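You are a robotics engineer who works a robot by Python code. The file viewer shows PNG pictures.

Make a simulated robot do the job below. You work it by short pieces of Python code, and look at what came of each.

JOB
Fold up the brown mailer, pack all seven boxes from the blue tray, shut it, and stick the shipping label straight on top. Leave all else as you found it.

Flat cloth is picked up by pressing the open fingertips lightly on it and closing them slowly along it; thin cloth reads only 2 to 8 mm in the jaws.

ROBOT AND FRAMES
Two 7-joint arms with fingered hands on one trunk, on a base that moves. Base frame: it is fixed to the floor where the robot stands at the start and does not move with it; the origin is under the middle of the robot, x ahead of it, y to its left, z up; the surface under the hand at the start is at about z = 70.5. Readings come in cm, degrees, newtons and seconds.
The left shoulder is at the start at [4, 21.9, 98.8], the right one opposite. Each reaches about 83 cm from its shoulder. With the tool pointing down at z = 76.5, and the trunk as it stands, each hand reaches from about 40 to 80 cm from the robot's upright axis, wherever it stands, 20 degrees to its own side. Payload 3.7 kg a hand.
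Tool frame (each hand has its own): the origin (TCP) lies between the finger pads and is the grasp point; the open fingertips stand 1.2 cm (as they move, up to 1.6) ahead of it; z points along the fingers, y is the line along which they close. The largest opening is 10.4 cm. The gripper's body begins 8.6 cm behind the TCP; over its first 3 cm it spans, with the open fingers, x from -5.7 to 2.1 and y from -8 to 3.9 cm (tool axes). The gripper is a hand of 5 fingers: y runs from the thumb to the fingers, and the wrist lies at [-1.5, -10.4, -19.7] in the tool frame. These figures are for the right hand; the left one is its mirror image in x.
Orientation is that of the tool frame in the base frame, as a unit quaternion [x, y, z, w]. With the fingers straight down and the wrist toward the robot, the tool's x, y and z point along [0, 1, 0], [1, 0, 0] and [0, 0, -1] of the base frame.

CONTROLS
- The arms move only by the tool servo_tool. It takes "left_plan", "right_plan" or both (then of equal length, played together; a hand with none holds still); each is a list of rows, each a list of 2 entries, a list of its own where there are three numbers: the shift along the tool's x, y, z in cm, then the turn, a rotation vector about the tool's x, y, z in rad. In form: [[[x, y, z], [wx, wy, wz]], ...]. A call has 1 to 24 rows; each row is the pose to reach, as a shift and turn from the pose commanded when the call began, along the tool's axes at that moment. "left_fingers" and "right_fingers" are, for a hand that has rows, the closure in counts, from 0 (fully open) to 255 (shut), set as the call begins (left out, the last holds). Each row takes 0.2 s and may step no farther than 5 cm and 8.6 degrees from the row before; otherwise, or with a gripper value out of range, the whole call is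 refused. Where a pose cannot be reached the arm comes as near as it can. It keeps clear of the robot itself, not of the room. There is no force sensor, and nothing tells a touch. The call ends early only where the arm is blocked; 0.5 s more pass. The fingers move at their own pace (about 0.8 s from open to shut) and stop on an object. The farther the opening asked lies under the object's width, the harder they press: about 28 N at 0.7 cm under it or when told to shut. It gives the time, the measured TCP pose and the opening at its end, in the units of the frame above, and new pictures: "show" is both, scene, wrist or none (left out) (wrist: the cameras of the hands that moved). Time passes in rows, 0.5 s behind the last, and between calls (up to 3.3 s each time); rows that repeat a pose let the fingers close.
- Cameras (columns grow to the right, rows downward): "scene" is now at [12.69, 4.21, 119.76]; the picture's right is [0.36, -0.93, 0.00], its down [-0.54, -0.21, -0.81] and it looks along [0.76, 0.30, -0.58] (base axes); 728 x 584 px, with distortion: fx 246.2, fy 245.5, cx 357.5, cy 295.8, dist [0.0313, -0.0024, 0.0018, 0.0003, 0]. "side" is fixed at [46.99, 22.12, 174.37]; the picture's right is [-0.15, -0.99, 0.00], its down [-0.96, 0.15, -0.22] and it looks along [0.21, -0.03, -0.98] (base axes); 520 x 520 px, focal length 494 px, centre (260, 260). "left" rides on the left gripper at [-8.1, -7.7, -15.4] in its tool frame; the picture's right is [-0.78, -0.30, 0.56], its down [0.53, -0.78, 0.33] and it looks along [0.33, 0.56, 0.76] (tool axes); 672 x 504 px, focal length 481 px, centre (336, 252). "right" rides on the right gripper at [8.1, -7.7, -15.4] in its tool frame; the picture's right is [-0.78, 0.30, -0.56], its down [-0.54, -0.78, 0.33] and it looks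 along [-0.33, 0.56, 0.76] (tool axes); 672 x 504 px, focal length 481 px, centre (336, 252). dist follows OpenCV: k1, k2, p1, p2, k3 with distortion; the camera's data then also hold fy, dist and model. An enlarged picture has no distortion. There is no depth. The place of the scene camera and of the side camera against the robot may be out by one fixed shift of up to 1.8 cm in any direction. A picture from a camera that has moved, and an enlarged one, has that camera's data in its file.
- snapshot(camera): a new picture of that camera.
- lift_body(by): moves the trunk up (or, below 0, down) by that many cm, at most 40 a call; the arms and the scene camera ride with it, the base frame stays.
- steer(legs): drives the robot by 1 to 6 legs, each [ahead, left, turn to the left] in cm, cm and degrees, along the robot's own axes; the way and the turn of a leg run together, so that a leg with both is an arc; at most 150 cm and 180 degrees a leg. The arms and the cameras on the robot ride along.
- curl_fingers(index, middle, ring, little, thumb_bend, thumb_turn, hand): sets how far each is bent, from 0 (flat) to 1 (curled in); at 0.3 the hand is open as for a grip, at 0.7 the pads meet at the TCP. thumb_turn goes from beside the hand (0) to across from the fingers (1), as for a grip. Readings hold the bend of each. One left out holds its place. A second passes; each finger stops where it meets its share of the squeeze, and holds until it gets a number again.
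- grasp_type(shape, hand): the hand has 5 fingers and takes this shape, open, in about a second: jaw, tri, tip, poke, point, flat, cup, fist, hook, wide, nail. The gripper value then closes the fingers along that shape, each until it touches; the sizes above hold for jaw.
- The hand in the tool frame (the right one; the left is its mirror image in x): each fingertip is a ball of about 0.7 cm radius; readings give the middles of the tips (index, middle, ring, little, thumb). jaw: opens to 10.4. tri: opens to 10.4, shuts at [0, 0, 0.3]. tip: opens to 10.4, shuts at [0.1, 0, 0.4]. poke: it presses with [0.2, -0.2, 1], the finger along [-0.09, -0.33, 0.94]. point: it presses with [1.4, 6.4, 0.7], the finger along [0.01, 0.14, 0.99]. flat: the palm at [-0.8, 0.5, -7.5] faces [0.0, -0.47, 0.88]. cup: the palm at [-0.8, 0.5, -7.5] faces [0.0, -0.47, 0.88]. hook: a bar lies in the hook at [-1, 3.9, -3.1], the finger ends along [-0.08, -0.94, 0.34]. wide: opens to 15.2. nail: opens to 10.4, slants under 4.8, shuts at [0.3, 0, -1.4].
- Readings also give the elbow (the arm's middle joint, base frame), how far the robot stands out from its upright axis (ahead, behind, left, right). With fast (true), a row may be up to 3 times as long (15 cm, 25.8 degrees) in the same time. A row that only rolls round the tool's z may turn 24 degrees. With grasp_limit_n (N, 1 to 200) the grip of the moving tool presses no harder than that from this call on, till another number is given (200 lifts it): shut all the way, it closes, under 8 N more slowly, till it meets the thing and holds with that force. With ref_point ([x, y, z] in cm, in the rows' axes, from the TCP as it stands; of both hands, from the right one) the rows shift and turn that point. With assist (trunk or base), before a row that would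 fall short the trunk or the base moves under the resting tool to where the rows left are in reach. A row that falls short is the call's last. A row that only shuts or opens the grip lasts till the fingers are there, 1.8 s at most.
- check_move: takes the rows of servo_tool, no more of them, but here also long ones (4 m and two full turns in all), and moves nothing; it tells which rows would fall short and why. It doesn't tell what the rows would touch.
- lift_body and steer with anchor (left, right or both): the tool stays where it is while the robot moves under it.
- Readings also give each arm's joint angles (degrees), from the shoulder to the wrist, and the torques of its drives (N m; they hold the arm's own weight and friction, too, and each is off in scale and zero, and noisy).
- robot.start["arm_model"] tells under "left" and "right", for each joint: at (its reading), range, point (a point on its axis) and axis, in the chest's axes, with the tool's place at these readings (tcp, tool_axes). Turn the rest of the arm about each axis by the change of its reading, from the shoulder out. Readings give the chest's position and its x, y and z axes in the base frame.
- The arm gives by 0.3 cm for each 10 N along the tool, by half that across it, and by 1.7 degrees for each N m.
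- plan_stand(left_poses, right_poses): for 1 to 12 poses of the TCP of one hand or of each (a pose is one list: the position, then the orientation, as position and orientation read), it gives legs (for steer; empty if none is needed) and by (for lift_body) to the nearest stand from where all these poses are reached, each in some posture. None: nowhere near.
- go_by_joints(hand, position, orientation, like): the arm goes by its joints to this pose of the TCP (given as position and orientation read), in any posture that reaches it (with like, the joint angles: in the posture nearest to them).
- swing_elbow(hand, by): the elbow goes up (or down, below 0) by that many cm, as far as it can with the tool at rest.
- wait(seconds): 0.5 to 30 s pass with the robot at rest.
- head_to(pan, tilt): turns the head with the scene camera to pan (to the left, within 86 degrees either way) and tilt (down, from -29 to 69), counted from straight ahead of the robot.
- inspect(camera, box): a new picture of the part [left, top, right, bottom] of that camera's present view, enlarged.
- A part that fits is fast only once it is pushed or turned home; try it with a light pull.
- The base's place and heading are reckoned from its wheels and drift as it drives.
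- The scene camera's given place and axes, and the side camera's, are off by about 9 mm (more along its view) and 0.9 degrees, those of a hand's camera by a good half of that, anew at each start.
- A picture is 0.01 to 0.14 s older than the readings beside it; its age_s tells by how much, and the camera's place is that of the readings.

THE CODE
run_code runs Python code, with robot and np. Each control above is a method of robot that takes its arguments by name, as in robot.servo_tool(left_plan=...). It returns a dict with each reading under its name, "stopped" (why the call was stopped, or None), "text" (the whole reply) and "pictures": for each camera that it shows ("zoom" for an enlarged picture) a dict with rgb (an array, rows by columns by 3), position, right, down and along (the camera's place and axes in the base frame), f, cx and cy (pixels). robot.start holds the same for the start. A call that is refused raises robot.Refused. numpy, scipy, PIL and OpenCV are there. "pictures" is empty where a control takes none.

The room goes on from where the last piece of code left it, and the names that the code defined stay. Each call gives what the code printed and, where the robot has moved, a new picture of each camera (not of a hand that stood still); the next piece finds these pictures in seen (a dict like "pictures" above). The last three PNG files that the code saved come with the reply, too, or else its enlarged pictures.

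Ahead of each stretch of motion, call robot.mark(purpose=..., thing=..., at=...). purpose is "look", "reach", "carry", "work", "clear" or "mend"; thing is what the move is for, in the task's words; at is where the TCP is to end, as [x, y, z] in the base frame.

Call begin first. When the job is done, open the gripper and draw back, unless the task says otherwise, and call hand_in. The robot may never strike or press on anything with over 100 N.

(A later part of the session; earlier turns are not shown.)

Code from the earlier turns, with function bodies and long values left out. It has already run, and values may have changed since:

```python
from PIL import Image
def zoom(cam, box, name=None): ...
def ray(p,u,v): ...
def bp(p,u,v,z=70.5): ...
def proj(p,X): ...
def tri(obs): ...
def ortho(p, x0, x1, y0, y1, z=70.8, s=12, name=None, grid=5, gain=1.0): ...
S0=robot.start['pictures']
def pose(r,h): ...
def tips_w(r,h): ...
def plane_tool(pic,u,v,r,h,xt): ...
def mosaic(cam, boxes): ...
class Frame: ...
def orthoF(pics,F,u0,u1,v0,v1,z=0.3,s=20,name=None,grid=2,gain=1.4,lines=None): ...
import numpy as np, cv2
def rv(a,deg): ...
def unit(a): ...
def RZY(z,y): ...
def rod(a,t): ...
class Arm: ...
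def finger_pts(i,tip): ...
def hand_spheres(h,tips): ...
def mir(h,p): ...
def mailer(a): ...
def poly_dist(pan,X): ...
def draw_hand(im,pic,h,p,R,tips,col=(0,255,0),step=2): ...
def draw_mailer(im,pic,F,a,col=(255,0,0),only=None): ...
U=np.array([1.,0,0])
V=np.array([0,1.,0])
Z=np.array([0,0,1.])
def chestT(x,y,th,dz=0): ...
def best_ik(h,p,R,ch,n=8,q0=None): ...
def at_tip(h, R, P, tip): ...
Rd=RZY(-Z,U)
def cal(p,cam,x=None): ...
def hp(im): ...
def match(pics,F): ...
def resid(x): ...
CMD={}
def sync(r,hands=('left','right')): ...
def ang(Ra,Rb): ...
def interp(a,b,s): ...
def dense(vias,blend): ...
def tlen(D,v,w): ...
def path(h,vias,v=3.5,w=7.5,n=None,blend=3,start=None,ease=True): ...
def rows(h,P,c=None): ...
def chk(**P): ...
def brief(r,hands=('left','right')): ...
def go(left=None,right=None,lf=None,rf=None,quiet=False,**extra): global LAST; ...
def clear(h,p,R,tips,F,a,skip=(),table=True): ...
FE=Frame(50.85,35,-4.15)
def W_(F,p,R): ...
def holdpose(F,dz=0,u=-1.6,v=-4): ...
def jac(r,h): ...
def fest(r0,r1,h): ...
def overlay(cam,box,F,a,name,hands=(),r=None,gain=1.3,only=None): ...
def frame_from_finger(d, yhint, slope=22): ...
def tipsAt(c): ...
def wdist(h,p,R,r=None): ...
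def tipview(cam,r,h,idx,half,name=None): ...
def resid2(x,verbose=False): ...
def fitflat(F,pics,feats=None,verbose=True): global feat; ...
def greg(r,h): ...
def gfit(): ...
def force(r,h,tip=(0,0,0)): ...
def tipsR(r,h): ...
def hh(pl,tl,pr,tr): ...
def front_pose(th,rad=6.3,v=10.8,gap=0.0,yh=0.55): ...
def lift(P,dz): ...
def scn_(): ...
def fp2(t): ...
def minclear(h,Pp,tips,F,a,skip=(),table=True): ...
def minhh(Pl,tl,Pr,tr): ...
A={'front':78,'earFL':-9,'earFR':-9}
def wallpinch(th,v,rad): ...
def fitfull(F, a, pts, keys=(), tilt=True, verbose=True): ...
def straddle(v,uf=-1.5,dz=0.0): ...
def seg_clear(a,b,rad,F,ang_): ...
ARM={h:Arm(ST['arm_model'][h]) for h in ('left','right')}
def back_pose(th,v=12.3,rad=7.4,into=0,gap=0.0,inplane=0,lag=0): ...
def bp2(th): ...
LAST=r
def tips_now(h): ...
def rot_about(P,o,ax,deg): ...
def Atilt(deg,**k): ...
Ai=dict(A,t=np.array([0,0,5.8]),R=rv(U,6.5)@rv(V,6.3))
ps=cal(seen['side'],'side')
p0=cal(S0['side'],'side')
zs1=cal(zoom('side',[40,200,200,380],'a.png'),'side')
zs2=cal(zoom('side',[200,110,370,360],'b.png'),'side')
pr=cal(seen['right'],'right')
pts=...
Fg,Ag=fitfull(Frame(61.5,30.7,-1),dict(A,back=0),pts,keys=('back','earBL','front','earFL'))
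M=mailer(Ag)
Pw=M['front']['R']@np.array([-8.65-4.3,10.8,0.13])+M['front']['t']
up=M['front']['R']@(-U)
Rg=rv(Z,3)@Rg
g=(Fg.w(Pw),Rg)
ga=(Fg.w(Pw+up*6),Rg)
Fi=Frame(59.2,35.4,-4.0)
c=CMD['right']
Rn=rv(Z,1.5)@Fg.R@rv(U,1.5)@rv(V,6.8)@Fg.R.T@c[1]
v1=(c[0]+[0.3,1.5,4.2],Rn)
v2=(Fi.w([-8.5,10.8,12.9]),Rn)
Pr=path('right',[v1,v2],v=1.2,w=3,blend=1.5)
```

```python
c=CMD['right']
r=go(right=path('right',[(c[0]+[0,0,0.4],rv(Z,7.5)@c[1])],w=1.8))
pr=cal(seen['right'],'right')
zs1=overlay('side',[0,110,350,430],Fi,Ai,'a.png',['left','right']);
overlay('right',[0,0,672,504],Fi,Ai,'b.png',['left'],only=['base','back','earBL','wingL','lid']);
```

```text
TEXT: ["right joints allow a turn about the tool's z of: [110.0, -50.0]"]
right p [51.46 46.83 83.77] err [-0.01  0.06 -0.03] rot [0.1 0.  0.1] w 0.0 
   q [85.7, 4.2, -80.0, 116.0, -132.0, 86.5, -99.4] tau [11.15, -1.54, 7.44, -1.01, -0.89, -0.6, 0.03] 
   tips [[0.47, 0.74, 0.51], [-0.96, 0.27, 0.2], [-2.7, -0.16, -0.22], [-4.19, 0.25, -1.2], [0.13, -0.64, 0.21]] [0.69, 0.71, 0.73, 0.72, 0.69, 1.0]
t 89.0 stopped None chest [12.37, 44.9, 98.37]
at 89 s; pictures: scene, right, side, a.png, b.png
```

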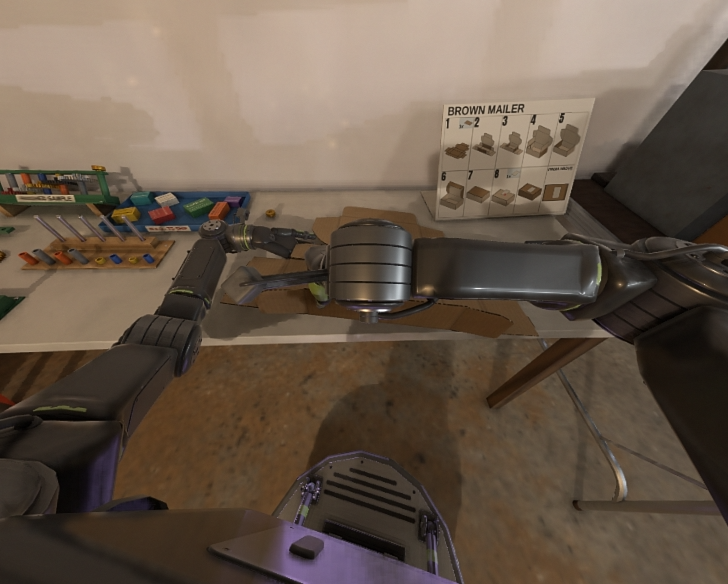

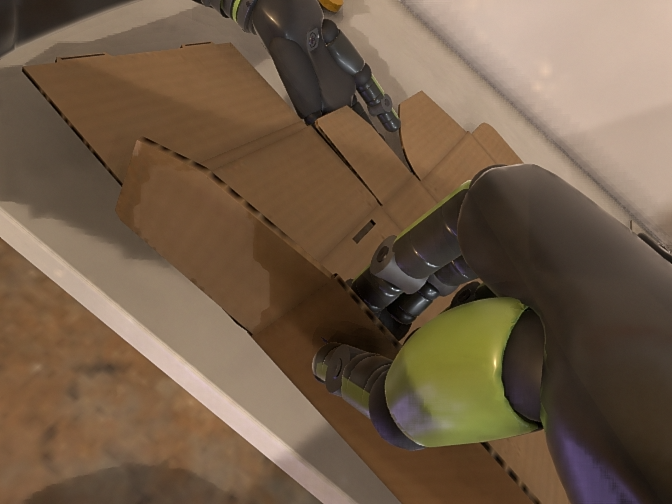

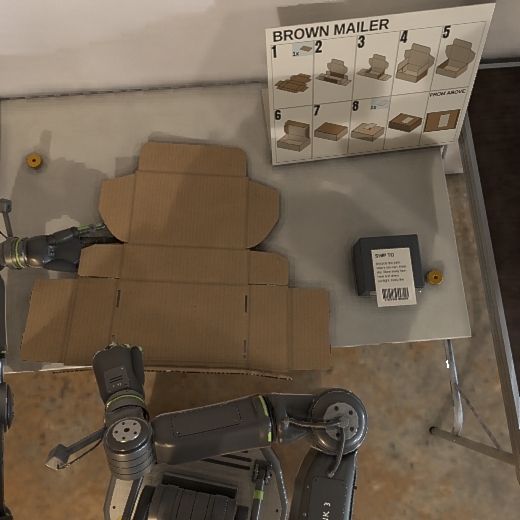

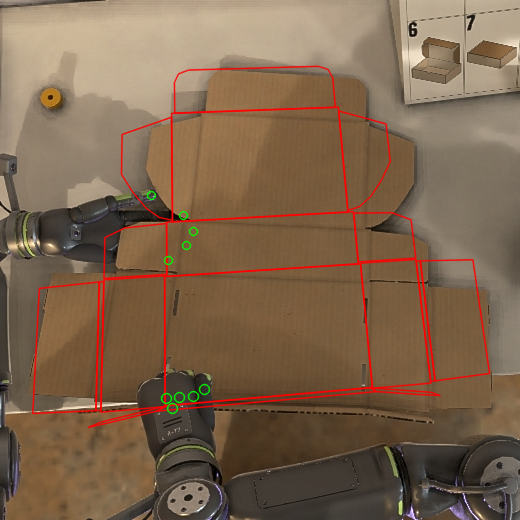

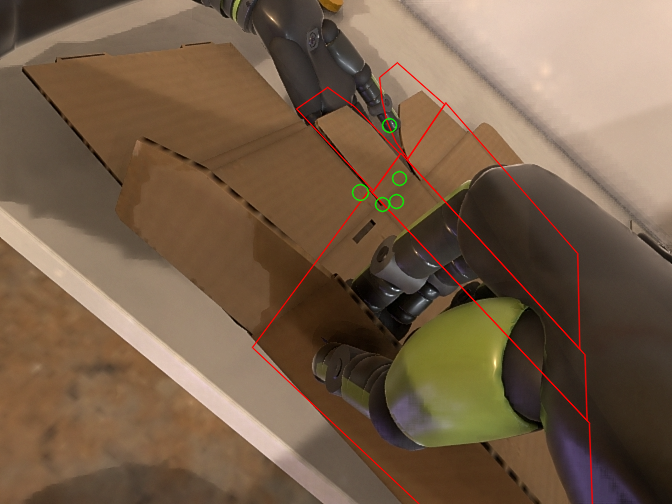

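```python
zs1=cal(zoom('side',[10,200,190,380],'a.png'),'side'); zr_=cal(zoom('right',[240,40,480,220],'b.png'),'right'); ps=cal(seen['side'],'side')
pts=[(pr,'innerL',(8.15,29.45),(230,43)),(pr,'innerL',(-8.15,29.45),(23,68)),(pr,'base',(8.8,13.2),(381,204)),(pr,'lid',(16.6,12.5),(419,179)),(pr,'wingL',(30.5,19.2),(422,91)),(pr,'base',(4.65,12.72),(364,231)),(pr,'earFL',(-14.8,21.25),(143,137)),(pr,'front',(-16.4,13.05),(336,274)),
(ps,'base',(4.65,12.72),(119,298)),(ps,'base',(4.65,-12.72),(246,303)),(ps,'innerL',(8.15,29.45),(34,279)),(ps,'innerL',(-8.15,29.45),(19,360)),(ps,'innerR',(8.15,-29.45),(329,289)),(ps,'innerR',(-8.15,-29.45),(330,368)),(ps,'wingR',(30.5,-19.2),(279,189)),(ps,'wingL',(30.5,19.2),(101,180)),(ps,'earFR',(-14.8,-21.25),(291,379))]
Fg,Ag=fitfull(Frame(58,34,-11),dict(A,back=0),pts,keys=('back','front','earFL'))
print(Fg.l(tips_w(LAST,'left')),clear('left',*pose(LAST,'left'),tipsR(LAST,'left'),Fg,Ag)); M=mailer(Ag); print(M['earBL']['P'],M['tuck']['P'],M['innerR']['P'])
```

```text
{'x': 57.99, 'y': 34.74, 'th': -10.67, 'z': 6.64, 'roll': 4.55, 'pitch': 9.19, 'back': 3.8, 'front': 76.68, 'earFL': -5.22} res [2.2  1.82 1.71 2.75 4.09 1.4  0.01 0.81 0.23 0.41 0.52 0.33 0.08 0.41
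 0.31 0.31 0.64]
[[17.69 14.37  2.41]
 [15.53 13.01  1.92]
 [13.25 13.7   2.34]
 [10.89 15.69  3.43]
 [19.93 18.67  4.27]] {'earBL': (0.97, 'palm'), 'wingL': (1.17, 'thumb'), 'table': (1.22, 'middle'), 'innerL': (1.41, 'palm'), 'stripL': (2.04, 'palm'), 'sideL': (2.24, 'palm')}
[[ 8.86 13.11  6.39]
 [ 8.86 21.28  7.04]
 [14.68 21.33  6.5 ]
 [15.93 18.7   6.17]
 [16.23 13.17  5.7 ]] [[ 33.45 -11.48   2.11]
 [ 33.45  12.05   3.98]
 [ 38.58  12.09   3.5 ]
 [ 40.07  11.5    3.31]
 [ 40.67  10.01   3.14]
 [ 40.67  -9.33   1.6 ]
 [ 40.07 -10.83   1.54]
 [ 38.58 -11.44   1.63]] [[ -8.37 -21.9    6.38]
 [  8.41 -21.68   3.68]
 [  8.07 -29.26   3.13]
 [ -8.02 -29.47   5.73]]
at 89 s; pictures: a.png, b.png
```

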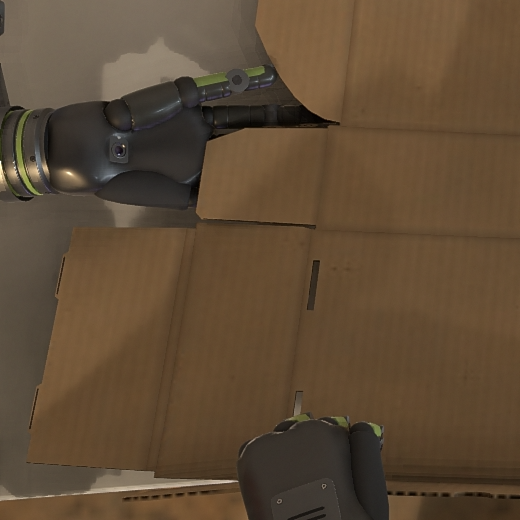

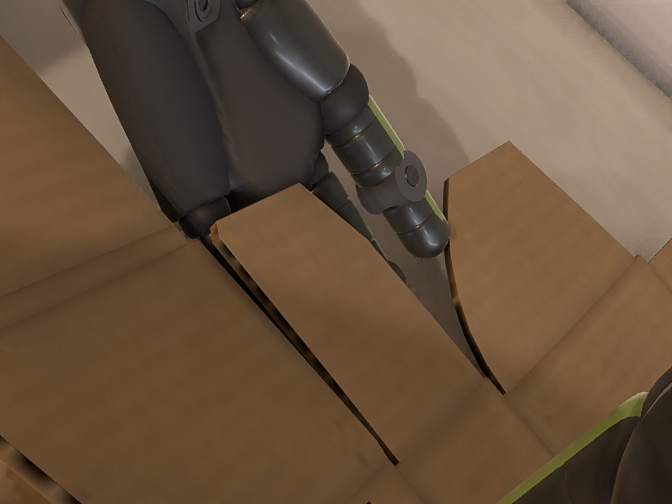

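```python
def snap(cam): return cal(robot.snapshot(camera=cam)['pictures'][cam],cam)
pr=snap('right')
pts=[((pr,)+p[1:]) if p[0]['rgb'].shape[0]==504 else p for p in pts]
Fg,Ag=fitfull(Frame(58,34,-11),dict(A,back=0),pts,keys=('back','front','earFL'))
print(Fg.l(tips_w(LAST,'left')),clear('left',*pose(LAST,'left'),tipsR(LAST,'left'),Fg,Ag)); M=mailer(Ag); print(M['earBL']['P'],M['wingL']['P'],M['tuck']['P'],M['innerR']['P'])
```

```text
{'x': 58.09, 'y': 35.19, 'th': -10.54, 'z': 6.26, 'roll': 3.59, 'pitch': 9.56, 'back': 3.87, 'front': 76.61, 'earFL': -8.05} res [0.16 0.08 0.05 0.15 0.15 0.06 0.07 0.13 0.07 0.1  0.43 0.22 0.45 0.04
 0.16 0.25 0.11]
[[17.71 13.87  2.41]
 [15.54 12.52  1.92]
 [13.26 13.21  2.34]
 [10.91 15.21  3.43]
 [19.95 18.17  4.27]] {'earBL': (0.09, 'middleP'), 'wingL': (0.37, 'thumb'), 'innerL': (1.09, 'palm'), 'table': (1.22, 'middle'), 'stripL': (1.44, 'palm'), 'sideL': (1.61, 'palm'), 'back': (1.97, 'middle'), 'lid': (1.99, 'index')}
[[ 8.85 13.11  5.74]
 [ 8.85 21.29  6.25]
 [14.67 21.33  5.67]
 [15.92 18.69  5.38]
 [16.21 13.15  5.01]] [[16.66 12.36  4.91]
 [17.16 14.11  4.97]
 [18.65 15.91  4.94]
 [21.14 17.73  4.8 ]
 [24.02 19.34  4.61]
 [30.29 19.38  3.99]
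 [32.78 12.46  3.31]] [[ 33.43 -11.54   1.74]
 [ 33.43  12.01   3.22]
 [ 38.55  12.05   2.71]
 [ 40.05  11.46   2.52]
 [ 40.64   9.96   2.37]
 [ 40.64  -9.4    1.15]
 [ 40.05 -10.9    1.12]
 [ 38.55 -11.51   1.23]] [[ -8.36 -21.9    6.43]
 [  8.4  -21.73   3.61]
 [  8.06 -29.32   3.19]
 [ -8.02 -29.48   5.89]]
at 89 s; pictures: none, as the robot has not moved
```

```python
c=CMD['right']
r=go(right=path('right',[(c[0]+[0,0,2.2],Fg.R@rv(U,5)@rv(V,1.5)@Fg.R.T@c[1])],n=4)+[])
pr=snap('right'); ps=snap('side')
zs1=overlay('side',[0,110,350,430],Fi,Ai,'a.png',['left','right']);
```

```text
TEXT: ["right joints allow a turn about the tool's z of: [360.0, -50.0]"]
right p [51.36 46.6  85.91] err [-0.11 -0.17 -0.09] rot [ 0.2 -0.3 -0.1] w 0.0 
   q [85.4, 6.6, -76.3, 117.1, -130.1, 84.2, -98.7] tau [12.47, -3.15, 7.53, -1.17, -0.7, -0.93, 0.0] 
   tips [[0.47, 0.74, 0.51], [-1.11, 0.24, 0.25], [-2.7, -0.16, -0.22], [-4.19, 0.25, -1.2], [0.05, -0.61, 0.08]] [0.68, 0.71, 0.73, 0.72, 0.69, 1.0]
t 90.5 stopped None chest [12.37, 44.89, 98.37]
at 91 s; pictures: scene, right, side, a.png
```

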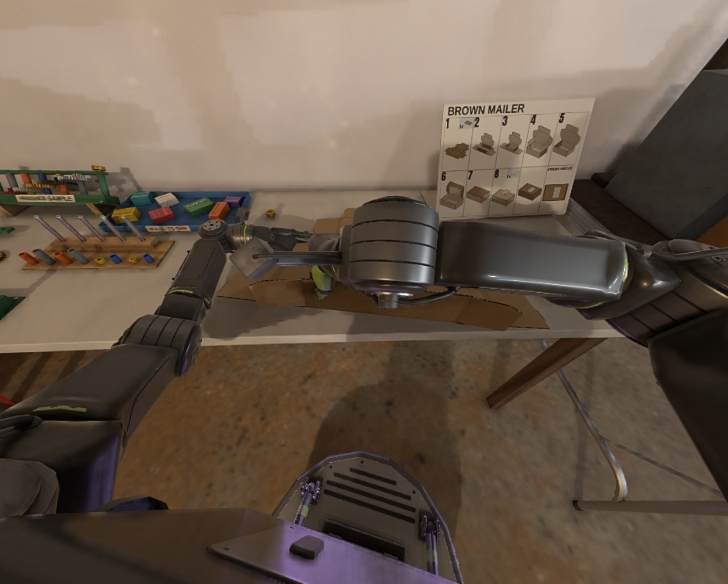

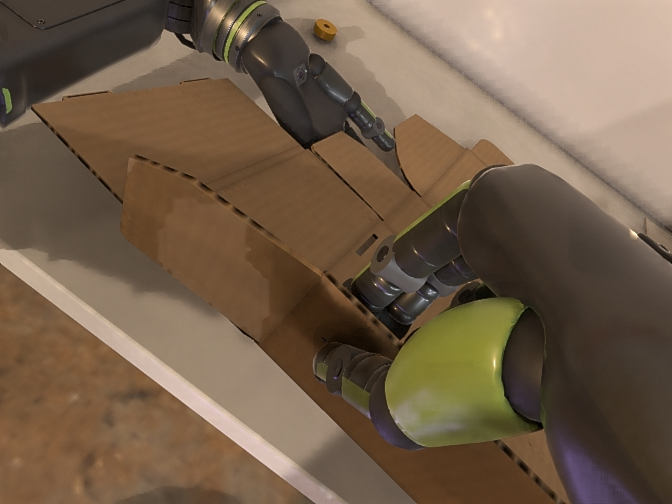

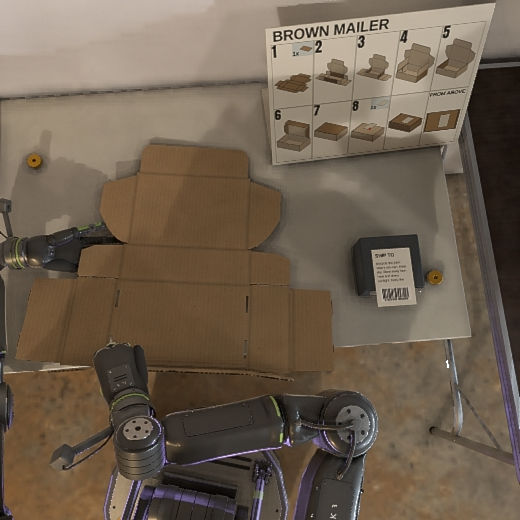

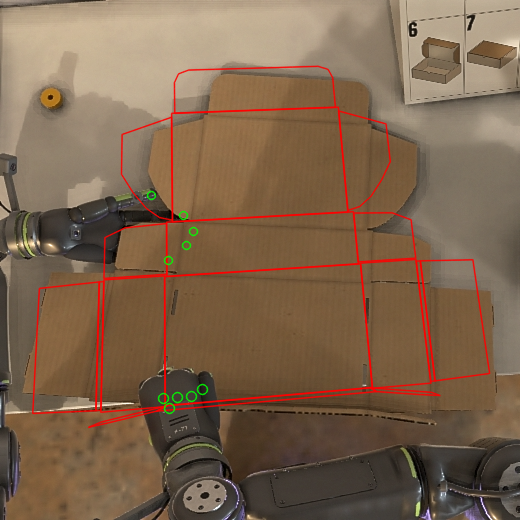

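```python
pts=[(pr,'innerL',(8.15,29.45),(228,78)),(pr,'innerL',(-8.15,29.45),(30,105)),(pr,'base',(8.8,13.2),(382,221)),(pr,'lid',(16.6,12.5),(419,195)),(pr,'wingL',(30.5,19.2),(415,114)),(pr,'base',(4.65,12.72),(367,244)),(pr,'earFL',(-14.8,21.25),(131,156)),(pr,'front',(-16.4,13.05),(325,269)),
(ps,'base',(4.65,12.72),(118,298)),(ps,'base',(4.65,-12.72),(247,305)),(ps,'innerL',(8.15,29.45),(32,279)),(ps,'innerL',(-8.15,29.45),(16,357)),(ps,'innerR',(8.15,-29.45),(332,292)),(ps,'innerR',(-8.15,-29.45),(333,371)),(ps,'wingR',(30.5,-19.2),(280,192)),(ps,'wingL',(30.5,19.2),(103,183)),(ps,'earFR',(-14.8,-21.25),(293,380))]
Fg,Ag=fitfull(Fg,dict(A,back=0),pts,keys=('back','front','earFL'))
print(Fg.l(tips_w(LAST,'left')),clear('left',*pose(LAST,'left'),tipsR(LAST,'left'),Fg,Ag)); M=mailer(Ag); print(M['earBL']['P'][:,2],M['wingL']['P'][:,2],M['tuck']['P'][:,2])
print('pinch in blank',(Fg.l(pose(LAST,'right')[0])-M['front']['t'])@M['front']['R'])
FLAT=tipsR(LAST,'left')
Fi=Frame(58.0,35.3,Fg.th)
def bp2(th): return back_pose(th,rad=7.3,v=np.interp(th,[20,90],[10.3,10.0]),into=np.interp(th,[20,40,60,100],[-11,-9,0,14]),inplane=np.interp(th,[20,40,60,100,140],[0,4,9,8,5]))
for th in (20,30,45,60,75,90,115,135):
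    P=W_(Fi,*bp2(th)); print(th,round(wdist('left',*P),1),Fi.l(P[0]+P[1]@[1.5,-10.4,-19.7]),clear('left',*P,FLAT,Fi,dict(A,back=th)))
```

```text
{'x': 57.72, 'y': 35.09, 'th': -11.03, 'z': 8.04, 'roll': 2.97, 'pitch': 12.85, 'back': 3.48, 'front': 75.72, 'earFL': -10.21} res [0.1  0.11 0.02 0.11 0.18 0.06 0.02 0.08 0.15 0.22 0.56 0.58 0.59 0.08
 0.14 0.16 0.1 ]
[[17.94 14.19  2.43]
 [15.78 12.82  1.94]
 [13.5  13.49  2.36]
 [11.13 15.47  3.45]
 [20.27 18.58  4.28]] {'wingL': (0.5, 'thumb'), 'earBL': (0.66, 'palm'), 'table': (1.24, 'middle'), 'innerL': (1.69, 'palm'), 'stripL': (2.22, 'palm'), 'sideL': (2.35, 'palm')}
[6.87 7.3  6.35 6.01 5.67] [5.56 5.57 5.42 5.1  4.71 3.69 2.92] [1.57 2.8  1.96 1.68 1.51 0.5  0.52 0.74]
pinch in blank [-13.44  10.45   0.21]
20 58.8 [13.33 37.19  7.41] {'wingL': (-0.99, 'indexM'), 'earBL': (-0.97, 'middleM'), 'back': (-0.87, 'ring'), 'lid': (-0.57, 'index'), 'table': (0.56, 'littleM'), 'sideL': (2.15, 'littleM'), 'base': (2.25, 'little')}
30 58.3 [13.06 37.24  8.18] {'wingL': (-0.98, 'indexM'), 'earBL': (-0.95, 'middleM'), 'back': (-0.82, 'ring'), 'lid': (-0.56, 'index'), 'table': (1.07, 'littleM'), 'sideL': (2.28, 'little'), 'base': (2.37, 'little')}
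45 58.0 [13.03 37.38  9.05] {'earBL': (-1.03, 'littleP'), 'wingL': (-0.93, 'indexM'), 'back': (-0.67, 'middleM'), 'lid': (-0.44, 'index'), 'table': (1.77, 'littleM'), 'sideL': (2.47, 'little')}
60 58.9 [14.26 37.41  9.83] {'earBL': (-0.88, 'ringP'), 'wingL': (-0.49, 'thumb'), 'back': (-0.34, 'ring'), 'lid': (-0.22, 'index'), 'table': (2.42, 'littleM')}
75 58.4 [13.92 37.33 10.14] {'wingL': (-0.8, 'thumb'), 'earBL': (-0.46, 'little'), 'lid': (-0.12, 'index'), 'back': (-0.1, 'ring')}
90 57.8 [13.64 37.02 11.  ] {'wingL': (-0.84, 'thumb'), 'earBL': (-0.14, 'little'), 'lid': (-0.01, 'index'), 'back': (-0.0, 'ring')}
115 54.4 [10.36 36.79 12.2 ] {'wingL': (-0.98, 'thumbP'), 'back': (0.02, 'middle'), 'lid': (0.06, 'index'), 'earBL': (0.08, 'little')}
135 51.3 [ 6.65 36.86 11.56] {'wingL': (-0.97, 'thumbP'), 'back': (0.02, 'middle'), 'lid': (0.06, 'index'), 'earBL': (0.08, 'little'), 'sideL': (2.21, 'little'), 'base': (2.27, 'little'), 'table': (2.47, 'little')}
at 91 s; pictures: none, as the robot has not moved
```

```python
Fj=Frame(57.7,35.1,-11.0)
L1=W_(Fj,*back_pose(0,v=13.2,rad=7.2,into=-11,gap=-2.55,lag=11,inplane=-5))
L2=W_(Fj,*back_pose(0,v=10.2,rad=7.2,into=-11,gap=-2.55,lag=11,inplane=-2))
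for P in (L1,L2): print(Fj.l(P[0]+mir('left',FLAT)@P[1].T)[[1,4]],clear('left',*P,FLAT,Fg,Ag),wdist('left',*P))
Pl=path('left',[L1,L2],v=0.9,w=4,blend=0.7)
if clear('left',*L2,FLAT,Fg,Ag)['table'][0]>0.5:
    robot.mark(purpose='reach',thing='brown mailer back wall',at=L2[0].tolist())
    r=go(left=Pl)
    pr=snap('right'); ps=snap('side')
    overlay('side',[0,110,350,430],Fg,Ag,'a.png',['left','right']);
```

```text
[[15.85 13.2   1.83]
 [20.89 18.83  3.11]] {'earBL': (0.79, 'ringP'), 'wingL': (1.12, 'thumb'), 'table': (1.13, 'middle')} 59.74636557438129
[[15.85 10.2   1.83]
 [21.17 15.57  3.06]] {'wingL': (-0.95, 'thumbP'), 'earBL': (-0.68, 'palm'), 'table': (1.13, 'middle'), 'back': (1.44, 'little'), 'lid': (2.12, 'middleM')} 60.30275478372781
TEXT: ["left joints allow a turn about the tool's z of: [150.0, 0.0]"]
left p [78.79 46.37 81.67] err [-0.04 -0.04  0.06] rot [0.3 0.2 0.2] w 0.02 
   q [54.6, 25.9, -10.0, 28.9, 111.7, -97.1, 95.7] tau [23.73, 4.75, 2.8, 5.7, 0.99, -0.12, 0.03] 
   tips [[-1.22, 9.61, -2.49], [1.09, 10.64, -1.89], [3.27, 9.74, -2.42], [5.37, 7.53, -3.62], [-4.26, 5.63, -4.72]] [0.0, 0.0, 0.0, 0.0, 0.32, 0.0]
t 92.6 stopped None chest [12.39, 44.88, 98.37]
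at 93 s; pictures: scene, left, side, a.png
```

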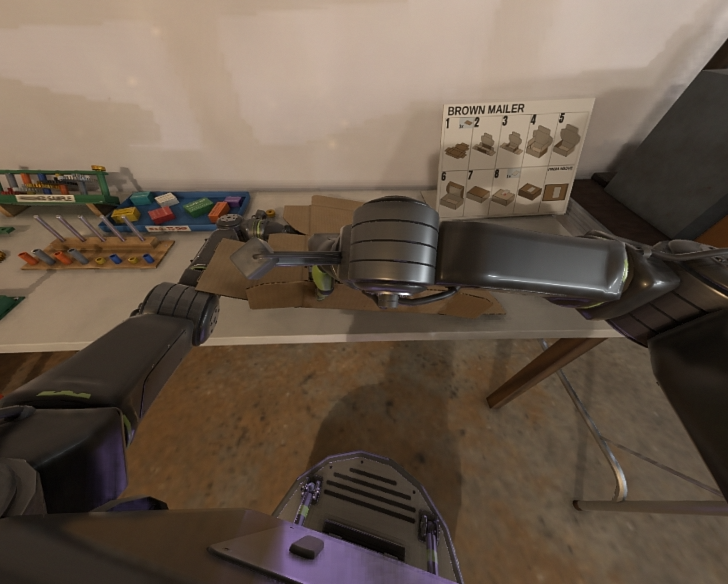

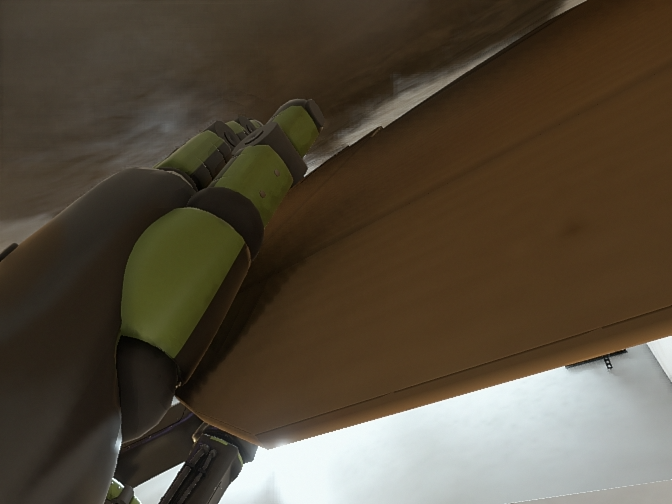

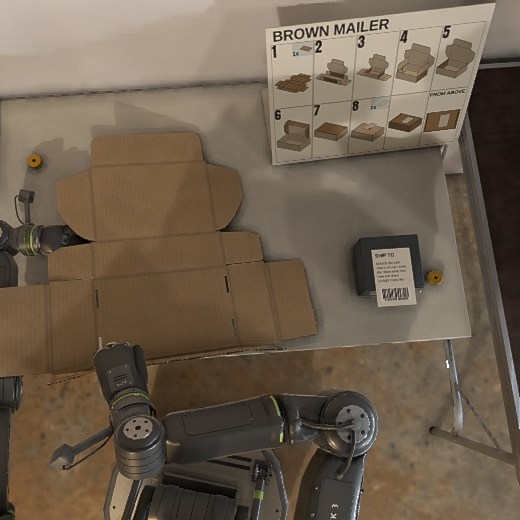

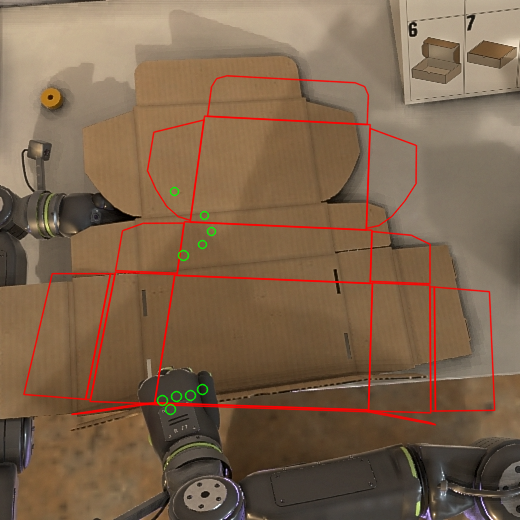

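```python
zs1=cal(zoom('side',[0,190,200,390],'a.png'),'side'); zc_=cal(zoom('scene',[130,170,370,360],'b.png'),'scene'); Image.fromarray(pr['rgb']).save('c.png')
print(LAST['left_elbow'])
```

```text
[51.07, 68.47, 83.22]
at 93 s; pictures: a.png, b.png, c.png
```

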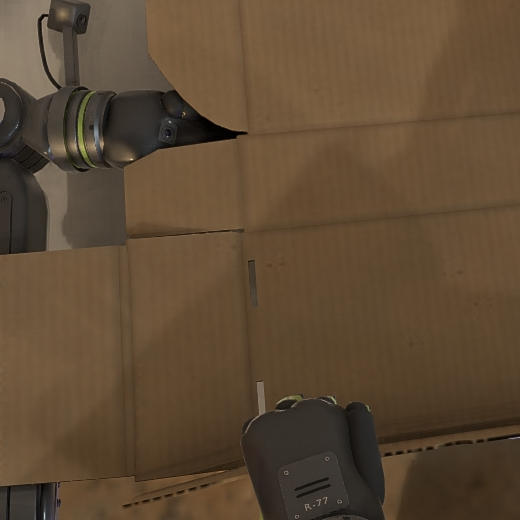

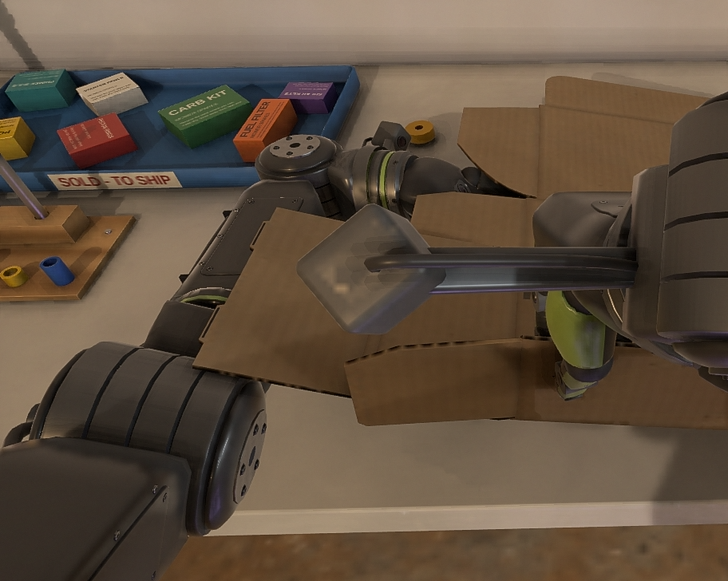

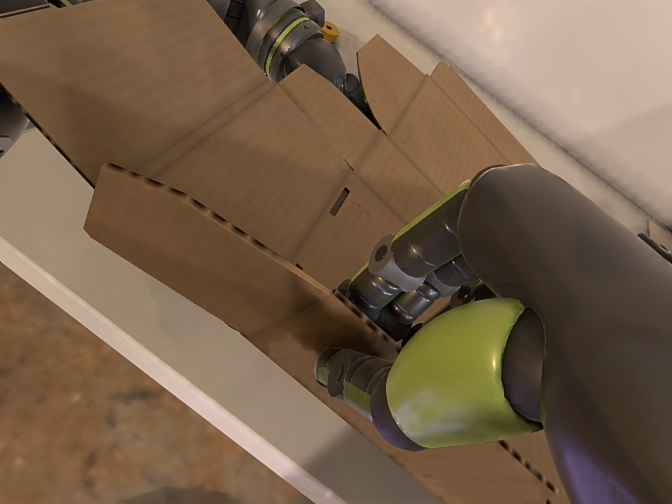

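```python
pts=[(pr,'sideL',(8.75,21.25),(277,84)),(pr,'base',(8.8,13.2),(353,168)),(pr,'lid',(16.6,12.5),(386,133)),(pr,'wingL',(30.5,19.2),(377,35)),(pr,'base',(4.65,12.72),(341,201)),(pr,'earFL',(-14.8,21.25),(104,163)),(pr,'front',(-16.4,13.05),(334,291)),
(zs1,'base',(4.65,12.72),(252,283)),(zs1,'lid',(16.6,12.5),(246,133)),(ps,'base',(4.65,-12.72),(227,284)),(ps,'innerR',(8.15,-29.45),(304,257)),(ps,'innerR',(-8.15,-29.45),(317,334)),(ps,'wingR',(30.5,-19.2),(238,169)),(ps,'wingL',(30.5,19.2),(56,180)),(zc_,'innerL',(8.15,29.45),(276,208)),(zc_,'innerL',(-8.15,29.45),(193,366)),(zc_,'wingL',(30.5,19.2),(463,108)),(zc_,'lid',(16.6,12.5),(535,197))]
Fg,Ag=fitfull(Frame(60,36,-1),dict(A,back=0),pts,keys=('back','front','earFL'))
print(Fg.l(tips_w(LAST,'left')),clear('left',*pose(LAST,'left'),tipsR(LAST,'left'),Fg,Ag)); M=mailer(Ag); print(Fg.w(M['innerL']['P']),M['earBL']['P'][:,2],M['wingL']['P'][:,2],M['tuck']['P'][:,2],M['innerR']['P'][:,2])
print('pinch in blank',(Fg.l(pose(LAST,'right')[0])-M['front']['t'])@M['front']['R'])
def armpts(r,h,q=None):
    pp,RR,PP,AA=ARM[h].fk(np.array(r[h+'_joint angles']) if q is None else q,True); return np.array(r['chest position'])+PP@np.array(r['chest axes'])
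print(armpts(LAST,'left'))
```

```text
{'x': 60.28, 'y': 37.53, 'th': -0.48, 'z': 7.9, 'roll': 12.46, 'pitch': 9.59, 'back': 3.39, 'front': 67.61, 'earFL': -9.23} res [0.24 0.14 0.14 0.03 0.33 0.27 0.08 0.15 0.1  0.08 0.86 0.15 0.76 0.43
 0.88 0.4  0.49 0.5 ]
[[17.32  5.42  1.89]
 [14.83  4.68  1.88]
 [12.93  5.92  2.71]
 [11.42  8.44  4.16]
 [21.23  9.06  3.15]] {'wingL': (0.16, 'thumbMC'), 'lid': (0.19, 'thumbMC'), 'earBL': (0.71, 'palm'), 'table': (1.18, 'middle')}
[[52.1  58.6  84.62]
 [68.86 59.07 81.85]
 [68.58 66.48 83.55]
 [52.5  66.03 86.2 ]] [ 9.4  11.17 10.55  9.85  8.62] [8.4  8.72 8.95 9.08 9.12 8.45 6.69] [1.43 6.52 5.98 5.69 5.3  1.12 0.86 0.89] [4.69 1.93 0.34 3.  ]
pinch in blank [-12.49  10.44   0.5 ]
[[21.08 57.67 98.42]
 [23.4  64.11 98.41]
 [31.36 65.67 93.45]
 [51.05 68.57 83.38]
 [60.23 69.06 80.7 ]
 [80.05 68.44 78.89]
 [79.19 63.01 78.83]]
at 93 s; pictures: none, as the robot has not moved
```

```python
Fi=Frame(59.6,34.8,-2.0)
La=W_(Fi,*back_pose(0,v=10.5,rad=7.2,into=-11,gap=-2.9,lag=0,inplane=0))
Lb=W_(Fi,*back_pose(0,v=10.3,rad=7.1,into=-11,gap=-3.4,lag=-9,inplane=0))
print(wdist('left',*La),Fi.l(Lb[0]+mir('left',FLAT)@Lb[1].T),clear('left',*Lb,FLAT,Fi,dict(A,R=rv(V,-9),t=np.array([-8.65,0,0])-rv(V,-9)@np.array([-8.65,0,0]))))
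c=CMD['right']
p_,R_=wallpinch(74,10.45,3.85); gd=(Fi.w(p_+[0,0,0.25]),rv(Z,9)@Fi.R@R_)
gm=(np.array([50.9,45.2,84.0]),interp(c,gd,0.3)[1])
Pl=path('left',[La],n=5); Pr=path('right',[gm],n=5)
robot.mark(purpose='carry',thing='brown mailer',at=gd[0].tolist())
r=go(left=Pl,right=Pr); print(LAST['left_elbow'])
zoom('scene',[130,170,370,360],'b.png');
```

```text
56.96300019531504 [[17.96 11.4   3.5 ]
 [15.75 10.3   2.68]
 [13.53 11.26  2.73]
 [11.3  13.55  3.44]
 [20.52 15.49  5.69]] {'earBL': (-1.02, 'middleM'), 'wingL': (-0.7, 'indexM'), 'back': (-0.44, 'ring'), 'lid': (-0.13, 'index'), 'table': (1.98, 'middle'), 'sideL': (2.01, 'little'), 'base': (2.12, 'little')}
TEXT: ["left joints allow a turn about the tool's z of: [140.0, -20.0]", "right joints allow a turn about the tool's z of: [350.0, -50.0]"]
left p [76.98 49.62 82.42] err [-0.09  0.03  0.11] rot [-0.1 -0.  -0.1] w 0.02 
   q [40.2, 30.0, -2.9, 51.1, 114.5, -88.6, 94.0] tau [21.92, 7.04, 3.46, 5.6, 0.95, -0.04, -0.06] 
   tips [[-1.22, 9.61, -2.49], [1.09, 10.64, -1.89], [3.27, 9.74, -2.42], [5.37, 7.53, -3.62], [-4.13, 5.71, -4.66]] [0.0, 0.0, 0.0, 0.0, 0.32, 0.0]
right p [50.84 45.12 83.94] err [-0.06 -0.08 -0.06] rot [ 0.3 -0.4  0.1] w 0.0 
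   q [84.7, 8.3, -80.3, 121.6, -135.8, 86.2, -96.0] tau [11.65, -2.66, 7.2, -1.5, -0.96, -0.18, -0.01] 
   tips [[0.6, 0.54, 0.42], [-1.06, 0.38, 0.46], [-2.73, 0.14, -0.14], [-4.19, 0.25, -1.2], [0.01, -0.8, 0.22]] [0.71, 0.71, 0.72, 0.72, 0.69, 1.0]
t 94.1 stopped None chest [12.36, 44.89, 98.37]
[46.72, 72.58, 78.69]
at 94 s; pictures: scene, right, left, side, b.png
```

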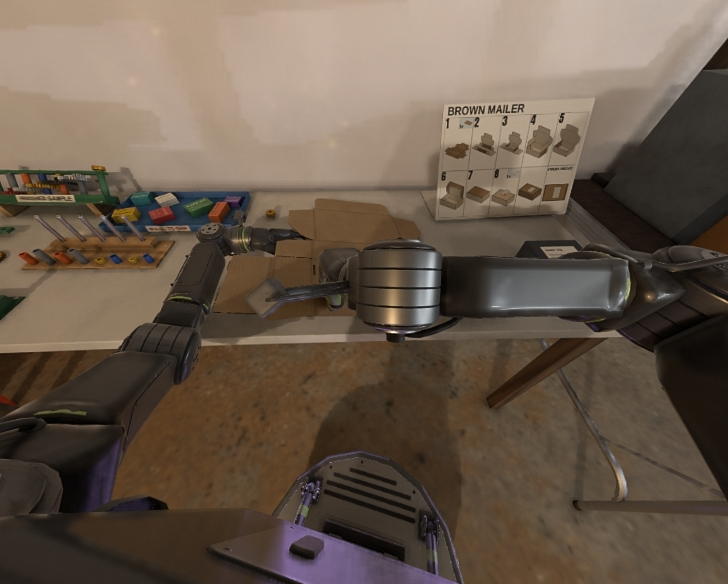

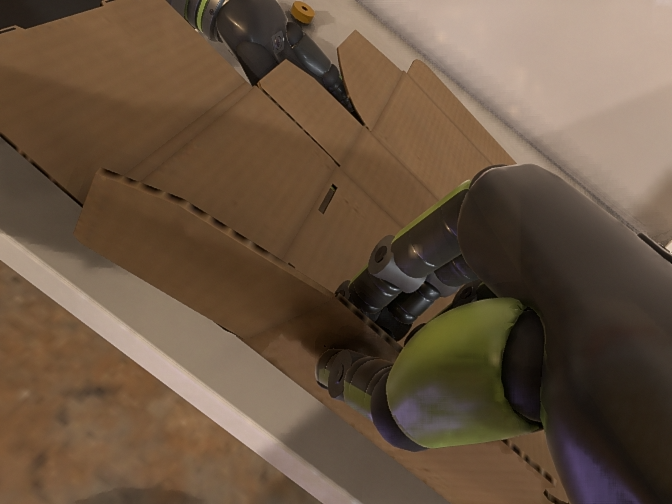

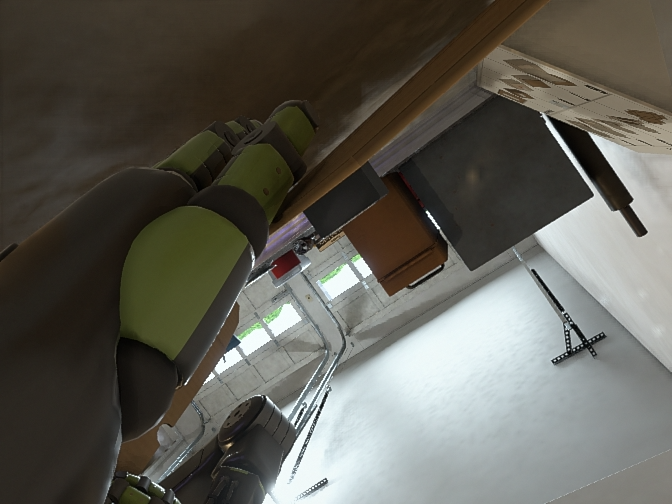

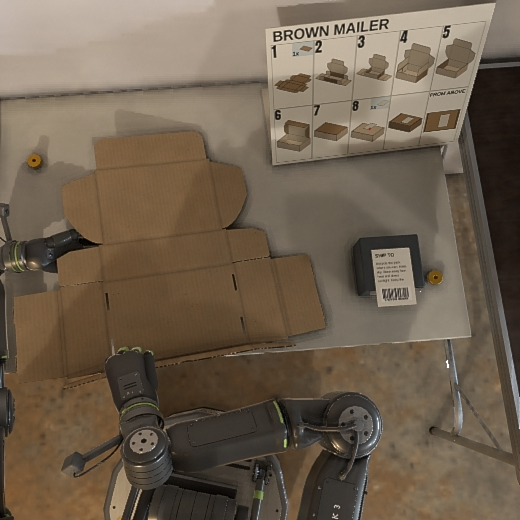

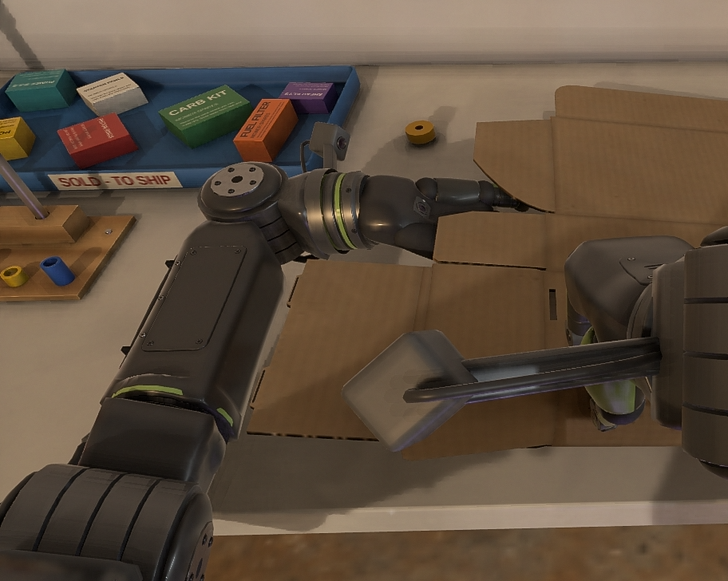

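```python
gd=(gd[0],rv(Z,-2)@gd[1])
Pr=path('right',[gd],v=1.7,w=3.5); Pl=path('left',[Lb],n=len(Pr))
r=go(left=Pl,right=Pr)
pr=snap('right'); ps=snap('side'); pc=snap('scene')
zs1=cal(zoom('side',[20,190,200,390],'a.png'),'side'); zs2=cal(zoom('side',[190,190,350,390],'b.png'),'side')
```

```text
TEXT: ["left joints allow a turn about the tool's z of: [140.0, -30.0]", "right joints allow a turn about the tool's z of: [310.0, -70.0]"]
left p [75.22 49.53 82.87] err [-0.22  0.08  0.  ] rot [ 0.3 -0.1 -0.1] w 0.02 
   q [37.3, 30.1, -1.3, 56.3, 114.0, -87.6, 87.5] tau [21.21, 6.8, 3.45, 5.78, 1.01, -0.04, -0.03] 
   tips [[-1.22, 9.61, -2.49], [1.09, 10.64, -1.89], [3.27, 9.74, -2.42], [5.37, 7.53, -3.62], [-3.93, 5.74, -4.71]] [0.0, 0.0, 0.0, 0.0, 0.32, 0.0]
right p [49.94 45.53 75.01] err [-0.32 -0.05  0.43] rot [ 0.2 -0.7 -0.1] w 0.0 
   q [78.4, 1.4, -97.6, 121.1, -157.4, 94.3, -85.9] tau [8.36, -2.64, 4.18, -2.66, 0.19, -0.28, 0.12] 
   tips [[0.56, 0.22, 0.31], [-1.06, 0.38, 0.46], [-2.68, 0.1, -0.24], [-4.19, 0.25, -1.2], [-0.11, -0.95, 0.25]] [0.71, 0.71, 0.72, 0.72, 0.69, 1.0]
t 96.0 stopped None chest [12.12, 44.99, 98.47]
at 96 s; pictures: scene, right, left, side, a.png, b.png
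```

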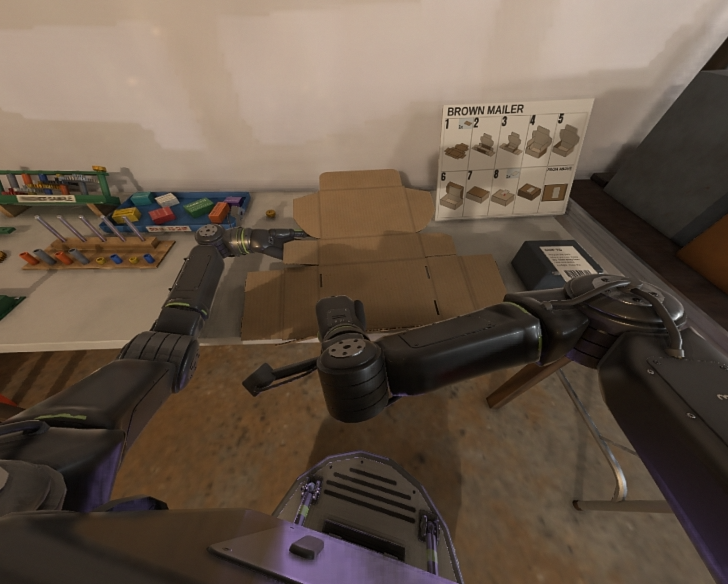

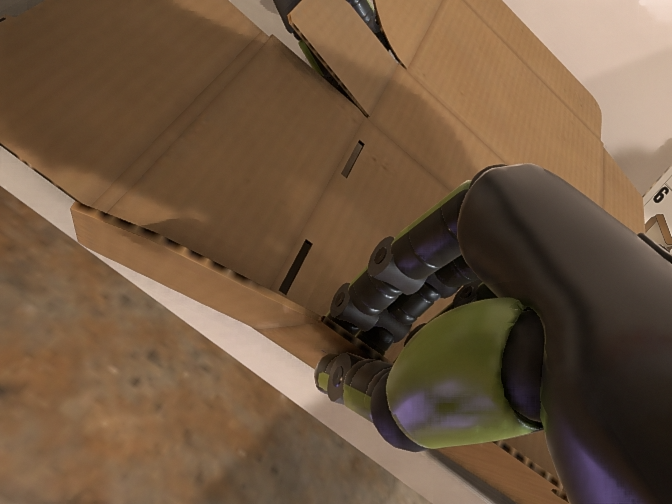

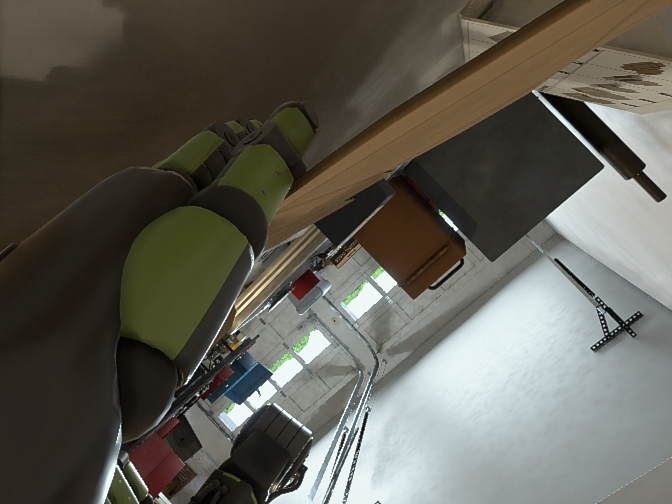

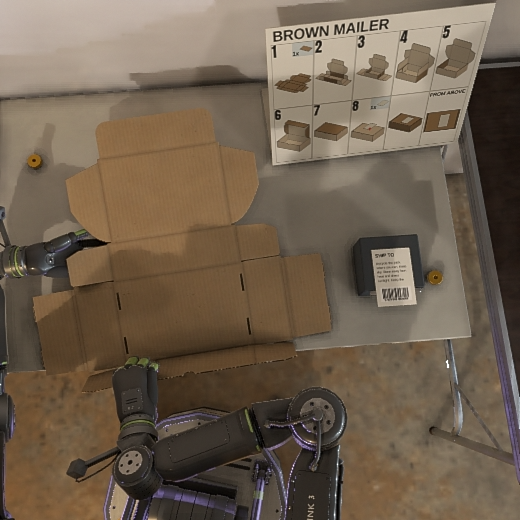

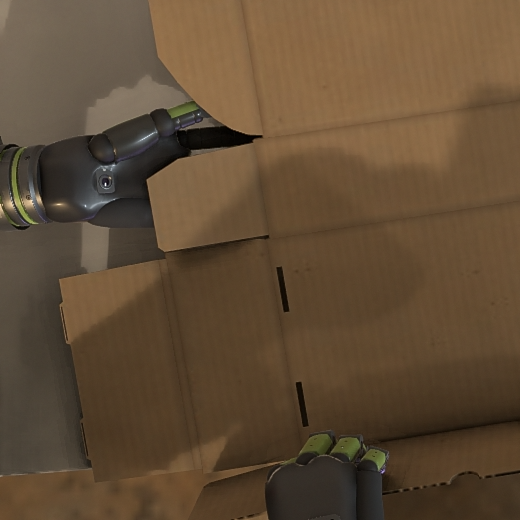

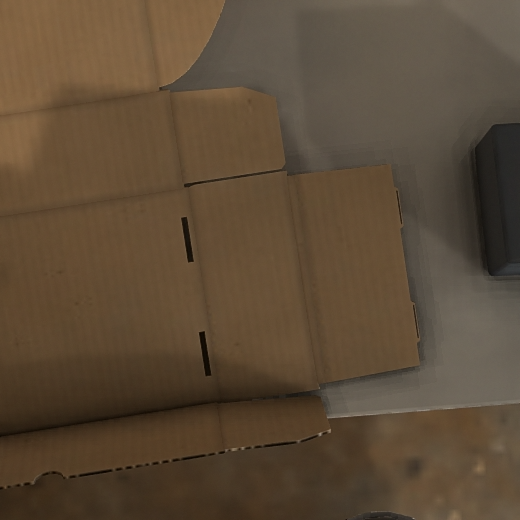

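```python
pts=[(pr,'sideL',(8.75,21.25),(273,35)),(pr,'base',(8.8,13.2),(367,116)),(pr,'lid',(16.6,12.5),(405,67)),(pr,'base',(4.65,12.72),(353,159)),(pr,'base',(-4.65,12.72),(296,267)),(pr,'earFL',(-14.8,21.25),(76,205)),(pr,'front',(-16.4,13.05),(324,319)),(pr,'earBL',(14.8,21.25),(290,12)),
(zs1,'base',(4.65,12.72),(282,289)),(zs1,'base',(-4.65,12.72),(301,404)),(zs1,'lid',(16.6,12.5),(261,136)),(zs1,'earBL',(14.8,21.25),(147,180)),(zs1,'front',(-15.6,0),(466,473)),(zs2,'base',(4.65,-12.72),(187,239)),(zs2,'base',(-4.65,-12.72),(205,353)),(zs2,'innerR',(8.15,-29.45),(389,165)),(zs2,'innerR',(-8.15,-29.45),(418,366)),(zs2,'earFR',(-14.8,-21.25),(330,430)),(ps,'wingR',(30.5,-19.2),(255,153)),(ps,'wingL',(30.5,19.2),(66,182)),(pc,'lid',(33.6,12.25),(319,192)),(pc,'lid',(33.6,-12.25),(404,186)),(pc,'base',(4.65,-12.72),(427,272))]
Fg,Ag=fitfull(Frame(59.5,35,1),dict(A,back=0),pts,keys=('back','front','earFL','earBL','lid'))
print(Fg.l(tips_w(LAST,'left')),clear('left',*pose(LAST,'left'),tipsR(LAST,'left'),Fg,Ag)); M=mailer(Ag); print(M['base']['P'],FE.l(Fg.w(M['base']['P'])))
print('pinch in blank',(Fg.l(pose(LAST,'right')[0])-M['front']['t'])@M['front']['R'],Fg.l(tips_w(LAST,'right')))
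TS=np.array([[0.72,6.3,0.1],[-1.1,6.4,0.2],[-2.8,6.3,-0.1],[-4.4,5.7,-1.9],[0.05,-0.85,0.25]])
for pit in (8,12,16):
  for uf in (-2.8,-2.2):
    R=rv(V,pit)@Rd; p=at_tip('right',R,[uf,8.9,1.0],TS[1]); print(pit,uf,p+R@TS[4],[clear('right',*W_(Fg,p,R),TS,Fg,dict(A,front=f,back=125),table=False,skip=('base','sideL','earFL')) for f in (77,)])
```

```text
{'x': 60.28, 'y': 34.81, 'th': 0.08, 'z': 2.61, 'roll': -0.22, 'pitch': -15.74, 'back': -0.41, 'front': 76.51, 'earFL': -8.27, 'earBL': -9.13, 'lid': -2.12} res [0.03 0.08 0.09 0.02 0.11 0.03 0.13 0.8  0.12 0.15 0.31 0.93 0.05 0.05
 0.08 0.18 0.24 0.47 0.38 0.17 0.2  0.25 0.2 ]
[[17.47 10.86  3.48]
 [15.22  9.85  2.65]
 [13.04 10.9   2.71]
 [10.89 13.26  3.42]
 [20.02 14.86  5.67]] {'earBL': (-1.32, 'palm'), 'wingL': (-0.57, 'thumbP'), 'back': (1.41, 'little'), 'sideL': (1.79, 'palm'), 'table': (1.95, 'middle'), 'stripL': (2.03, 'palm'), 'innerL': (2.05, 'palm'), 'base': (2.22, 'little')}
[[ -8.36 -13.36   0.44]
 [ -8.36  13.34   0.33]
 [  8.29  13.36   5.03]
 [  8.29 -13.34   5.13]] [[  2.07 -13.44   0.44]
 [  0.1   13.18   0.33]
 [ 16.7   14.43   5.03]
 [ 18.67 -12.2    5.13]]
pinch in blank [-13.25  10.72   0.45] [[-10.08  11.32   4.28]
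 [ -9.74   9.72   4.18]
 [-10.07   8.06   4.76]
 [-10.08   6.54   5.72]
 [-11.15  10.55   4.  ]]
8 -2.8 [-9.99 10.05  1.96] [{'front': (-0.74, 'thumbMC'), 'tuck': (1.74, 'wrist')}]
8 -2.2 [-9.39 10.05  1.96] [{'front': (-1.27, 'thumbMC'), 'tuck': (1.21, 'wrist')}]
12 -2.8 [-9.9  10.05  2.46] [{'front': (-0.92, 'thumbMC'), 'tuck': (-0.08, 'wrist')}]
12 -2.2 [-9.3  10.05  2.46] [{'front': (-1.09, 'thumbMC'), 'tuck': (-0.61, 'wrist')}]
16 -2.8 [-9.78 10.05  2.95] [{'tuck': (-1.9, 'wrist'), 'front': (-1.02, 'thumbP'), 'lid': (2.03, 'flange')}]
16 -2.2 [-9.18 10.05  2.95] [{'tuck': (-2.42, 'wrist'), 'front': (-0.99, 'thumbP'), 'lid': (1.46, 'flange')}]
at 96 s; pictures: none, as the robot has not moved
```

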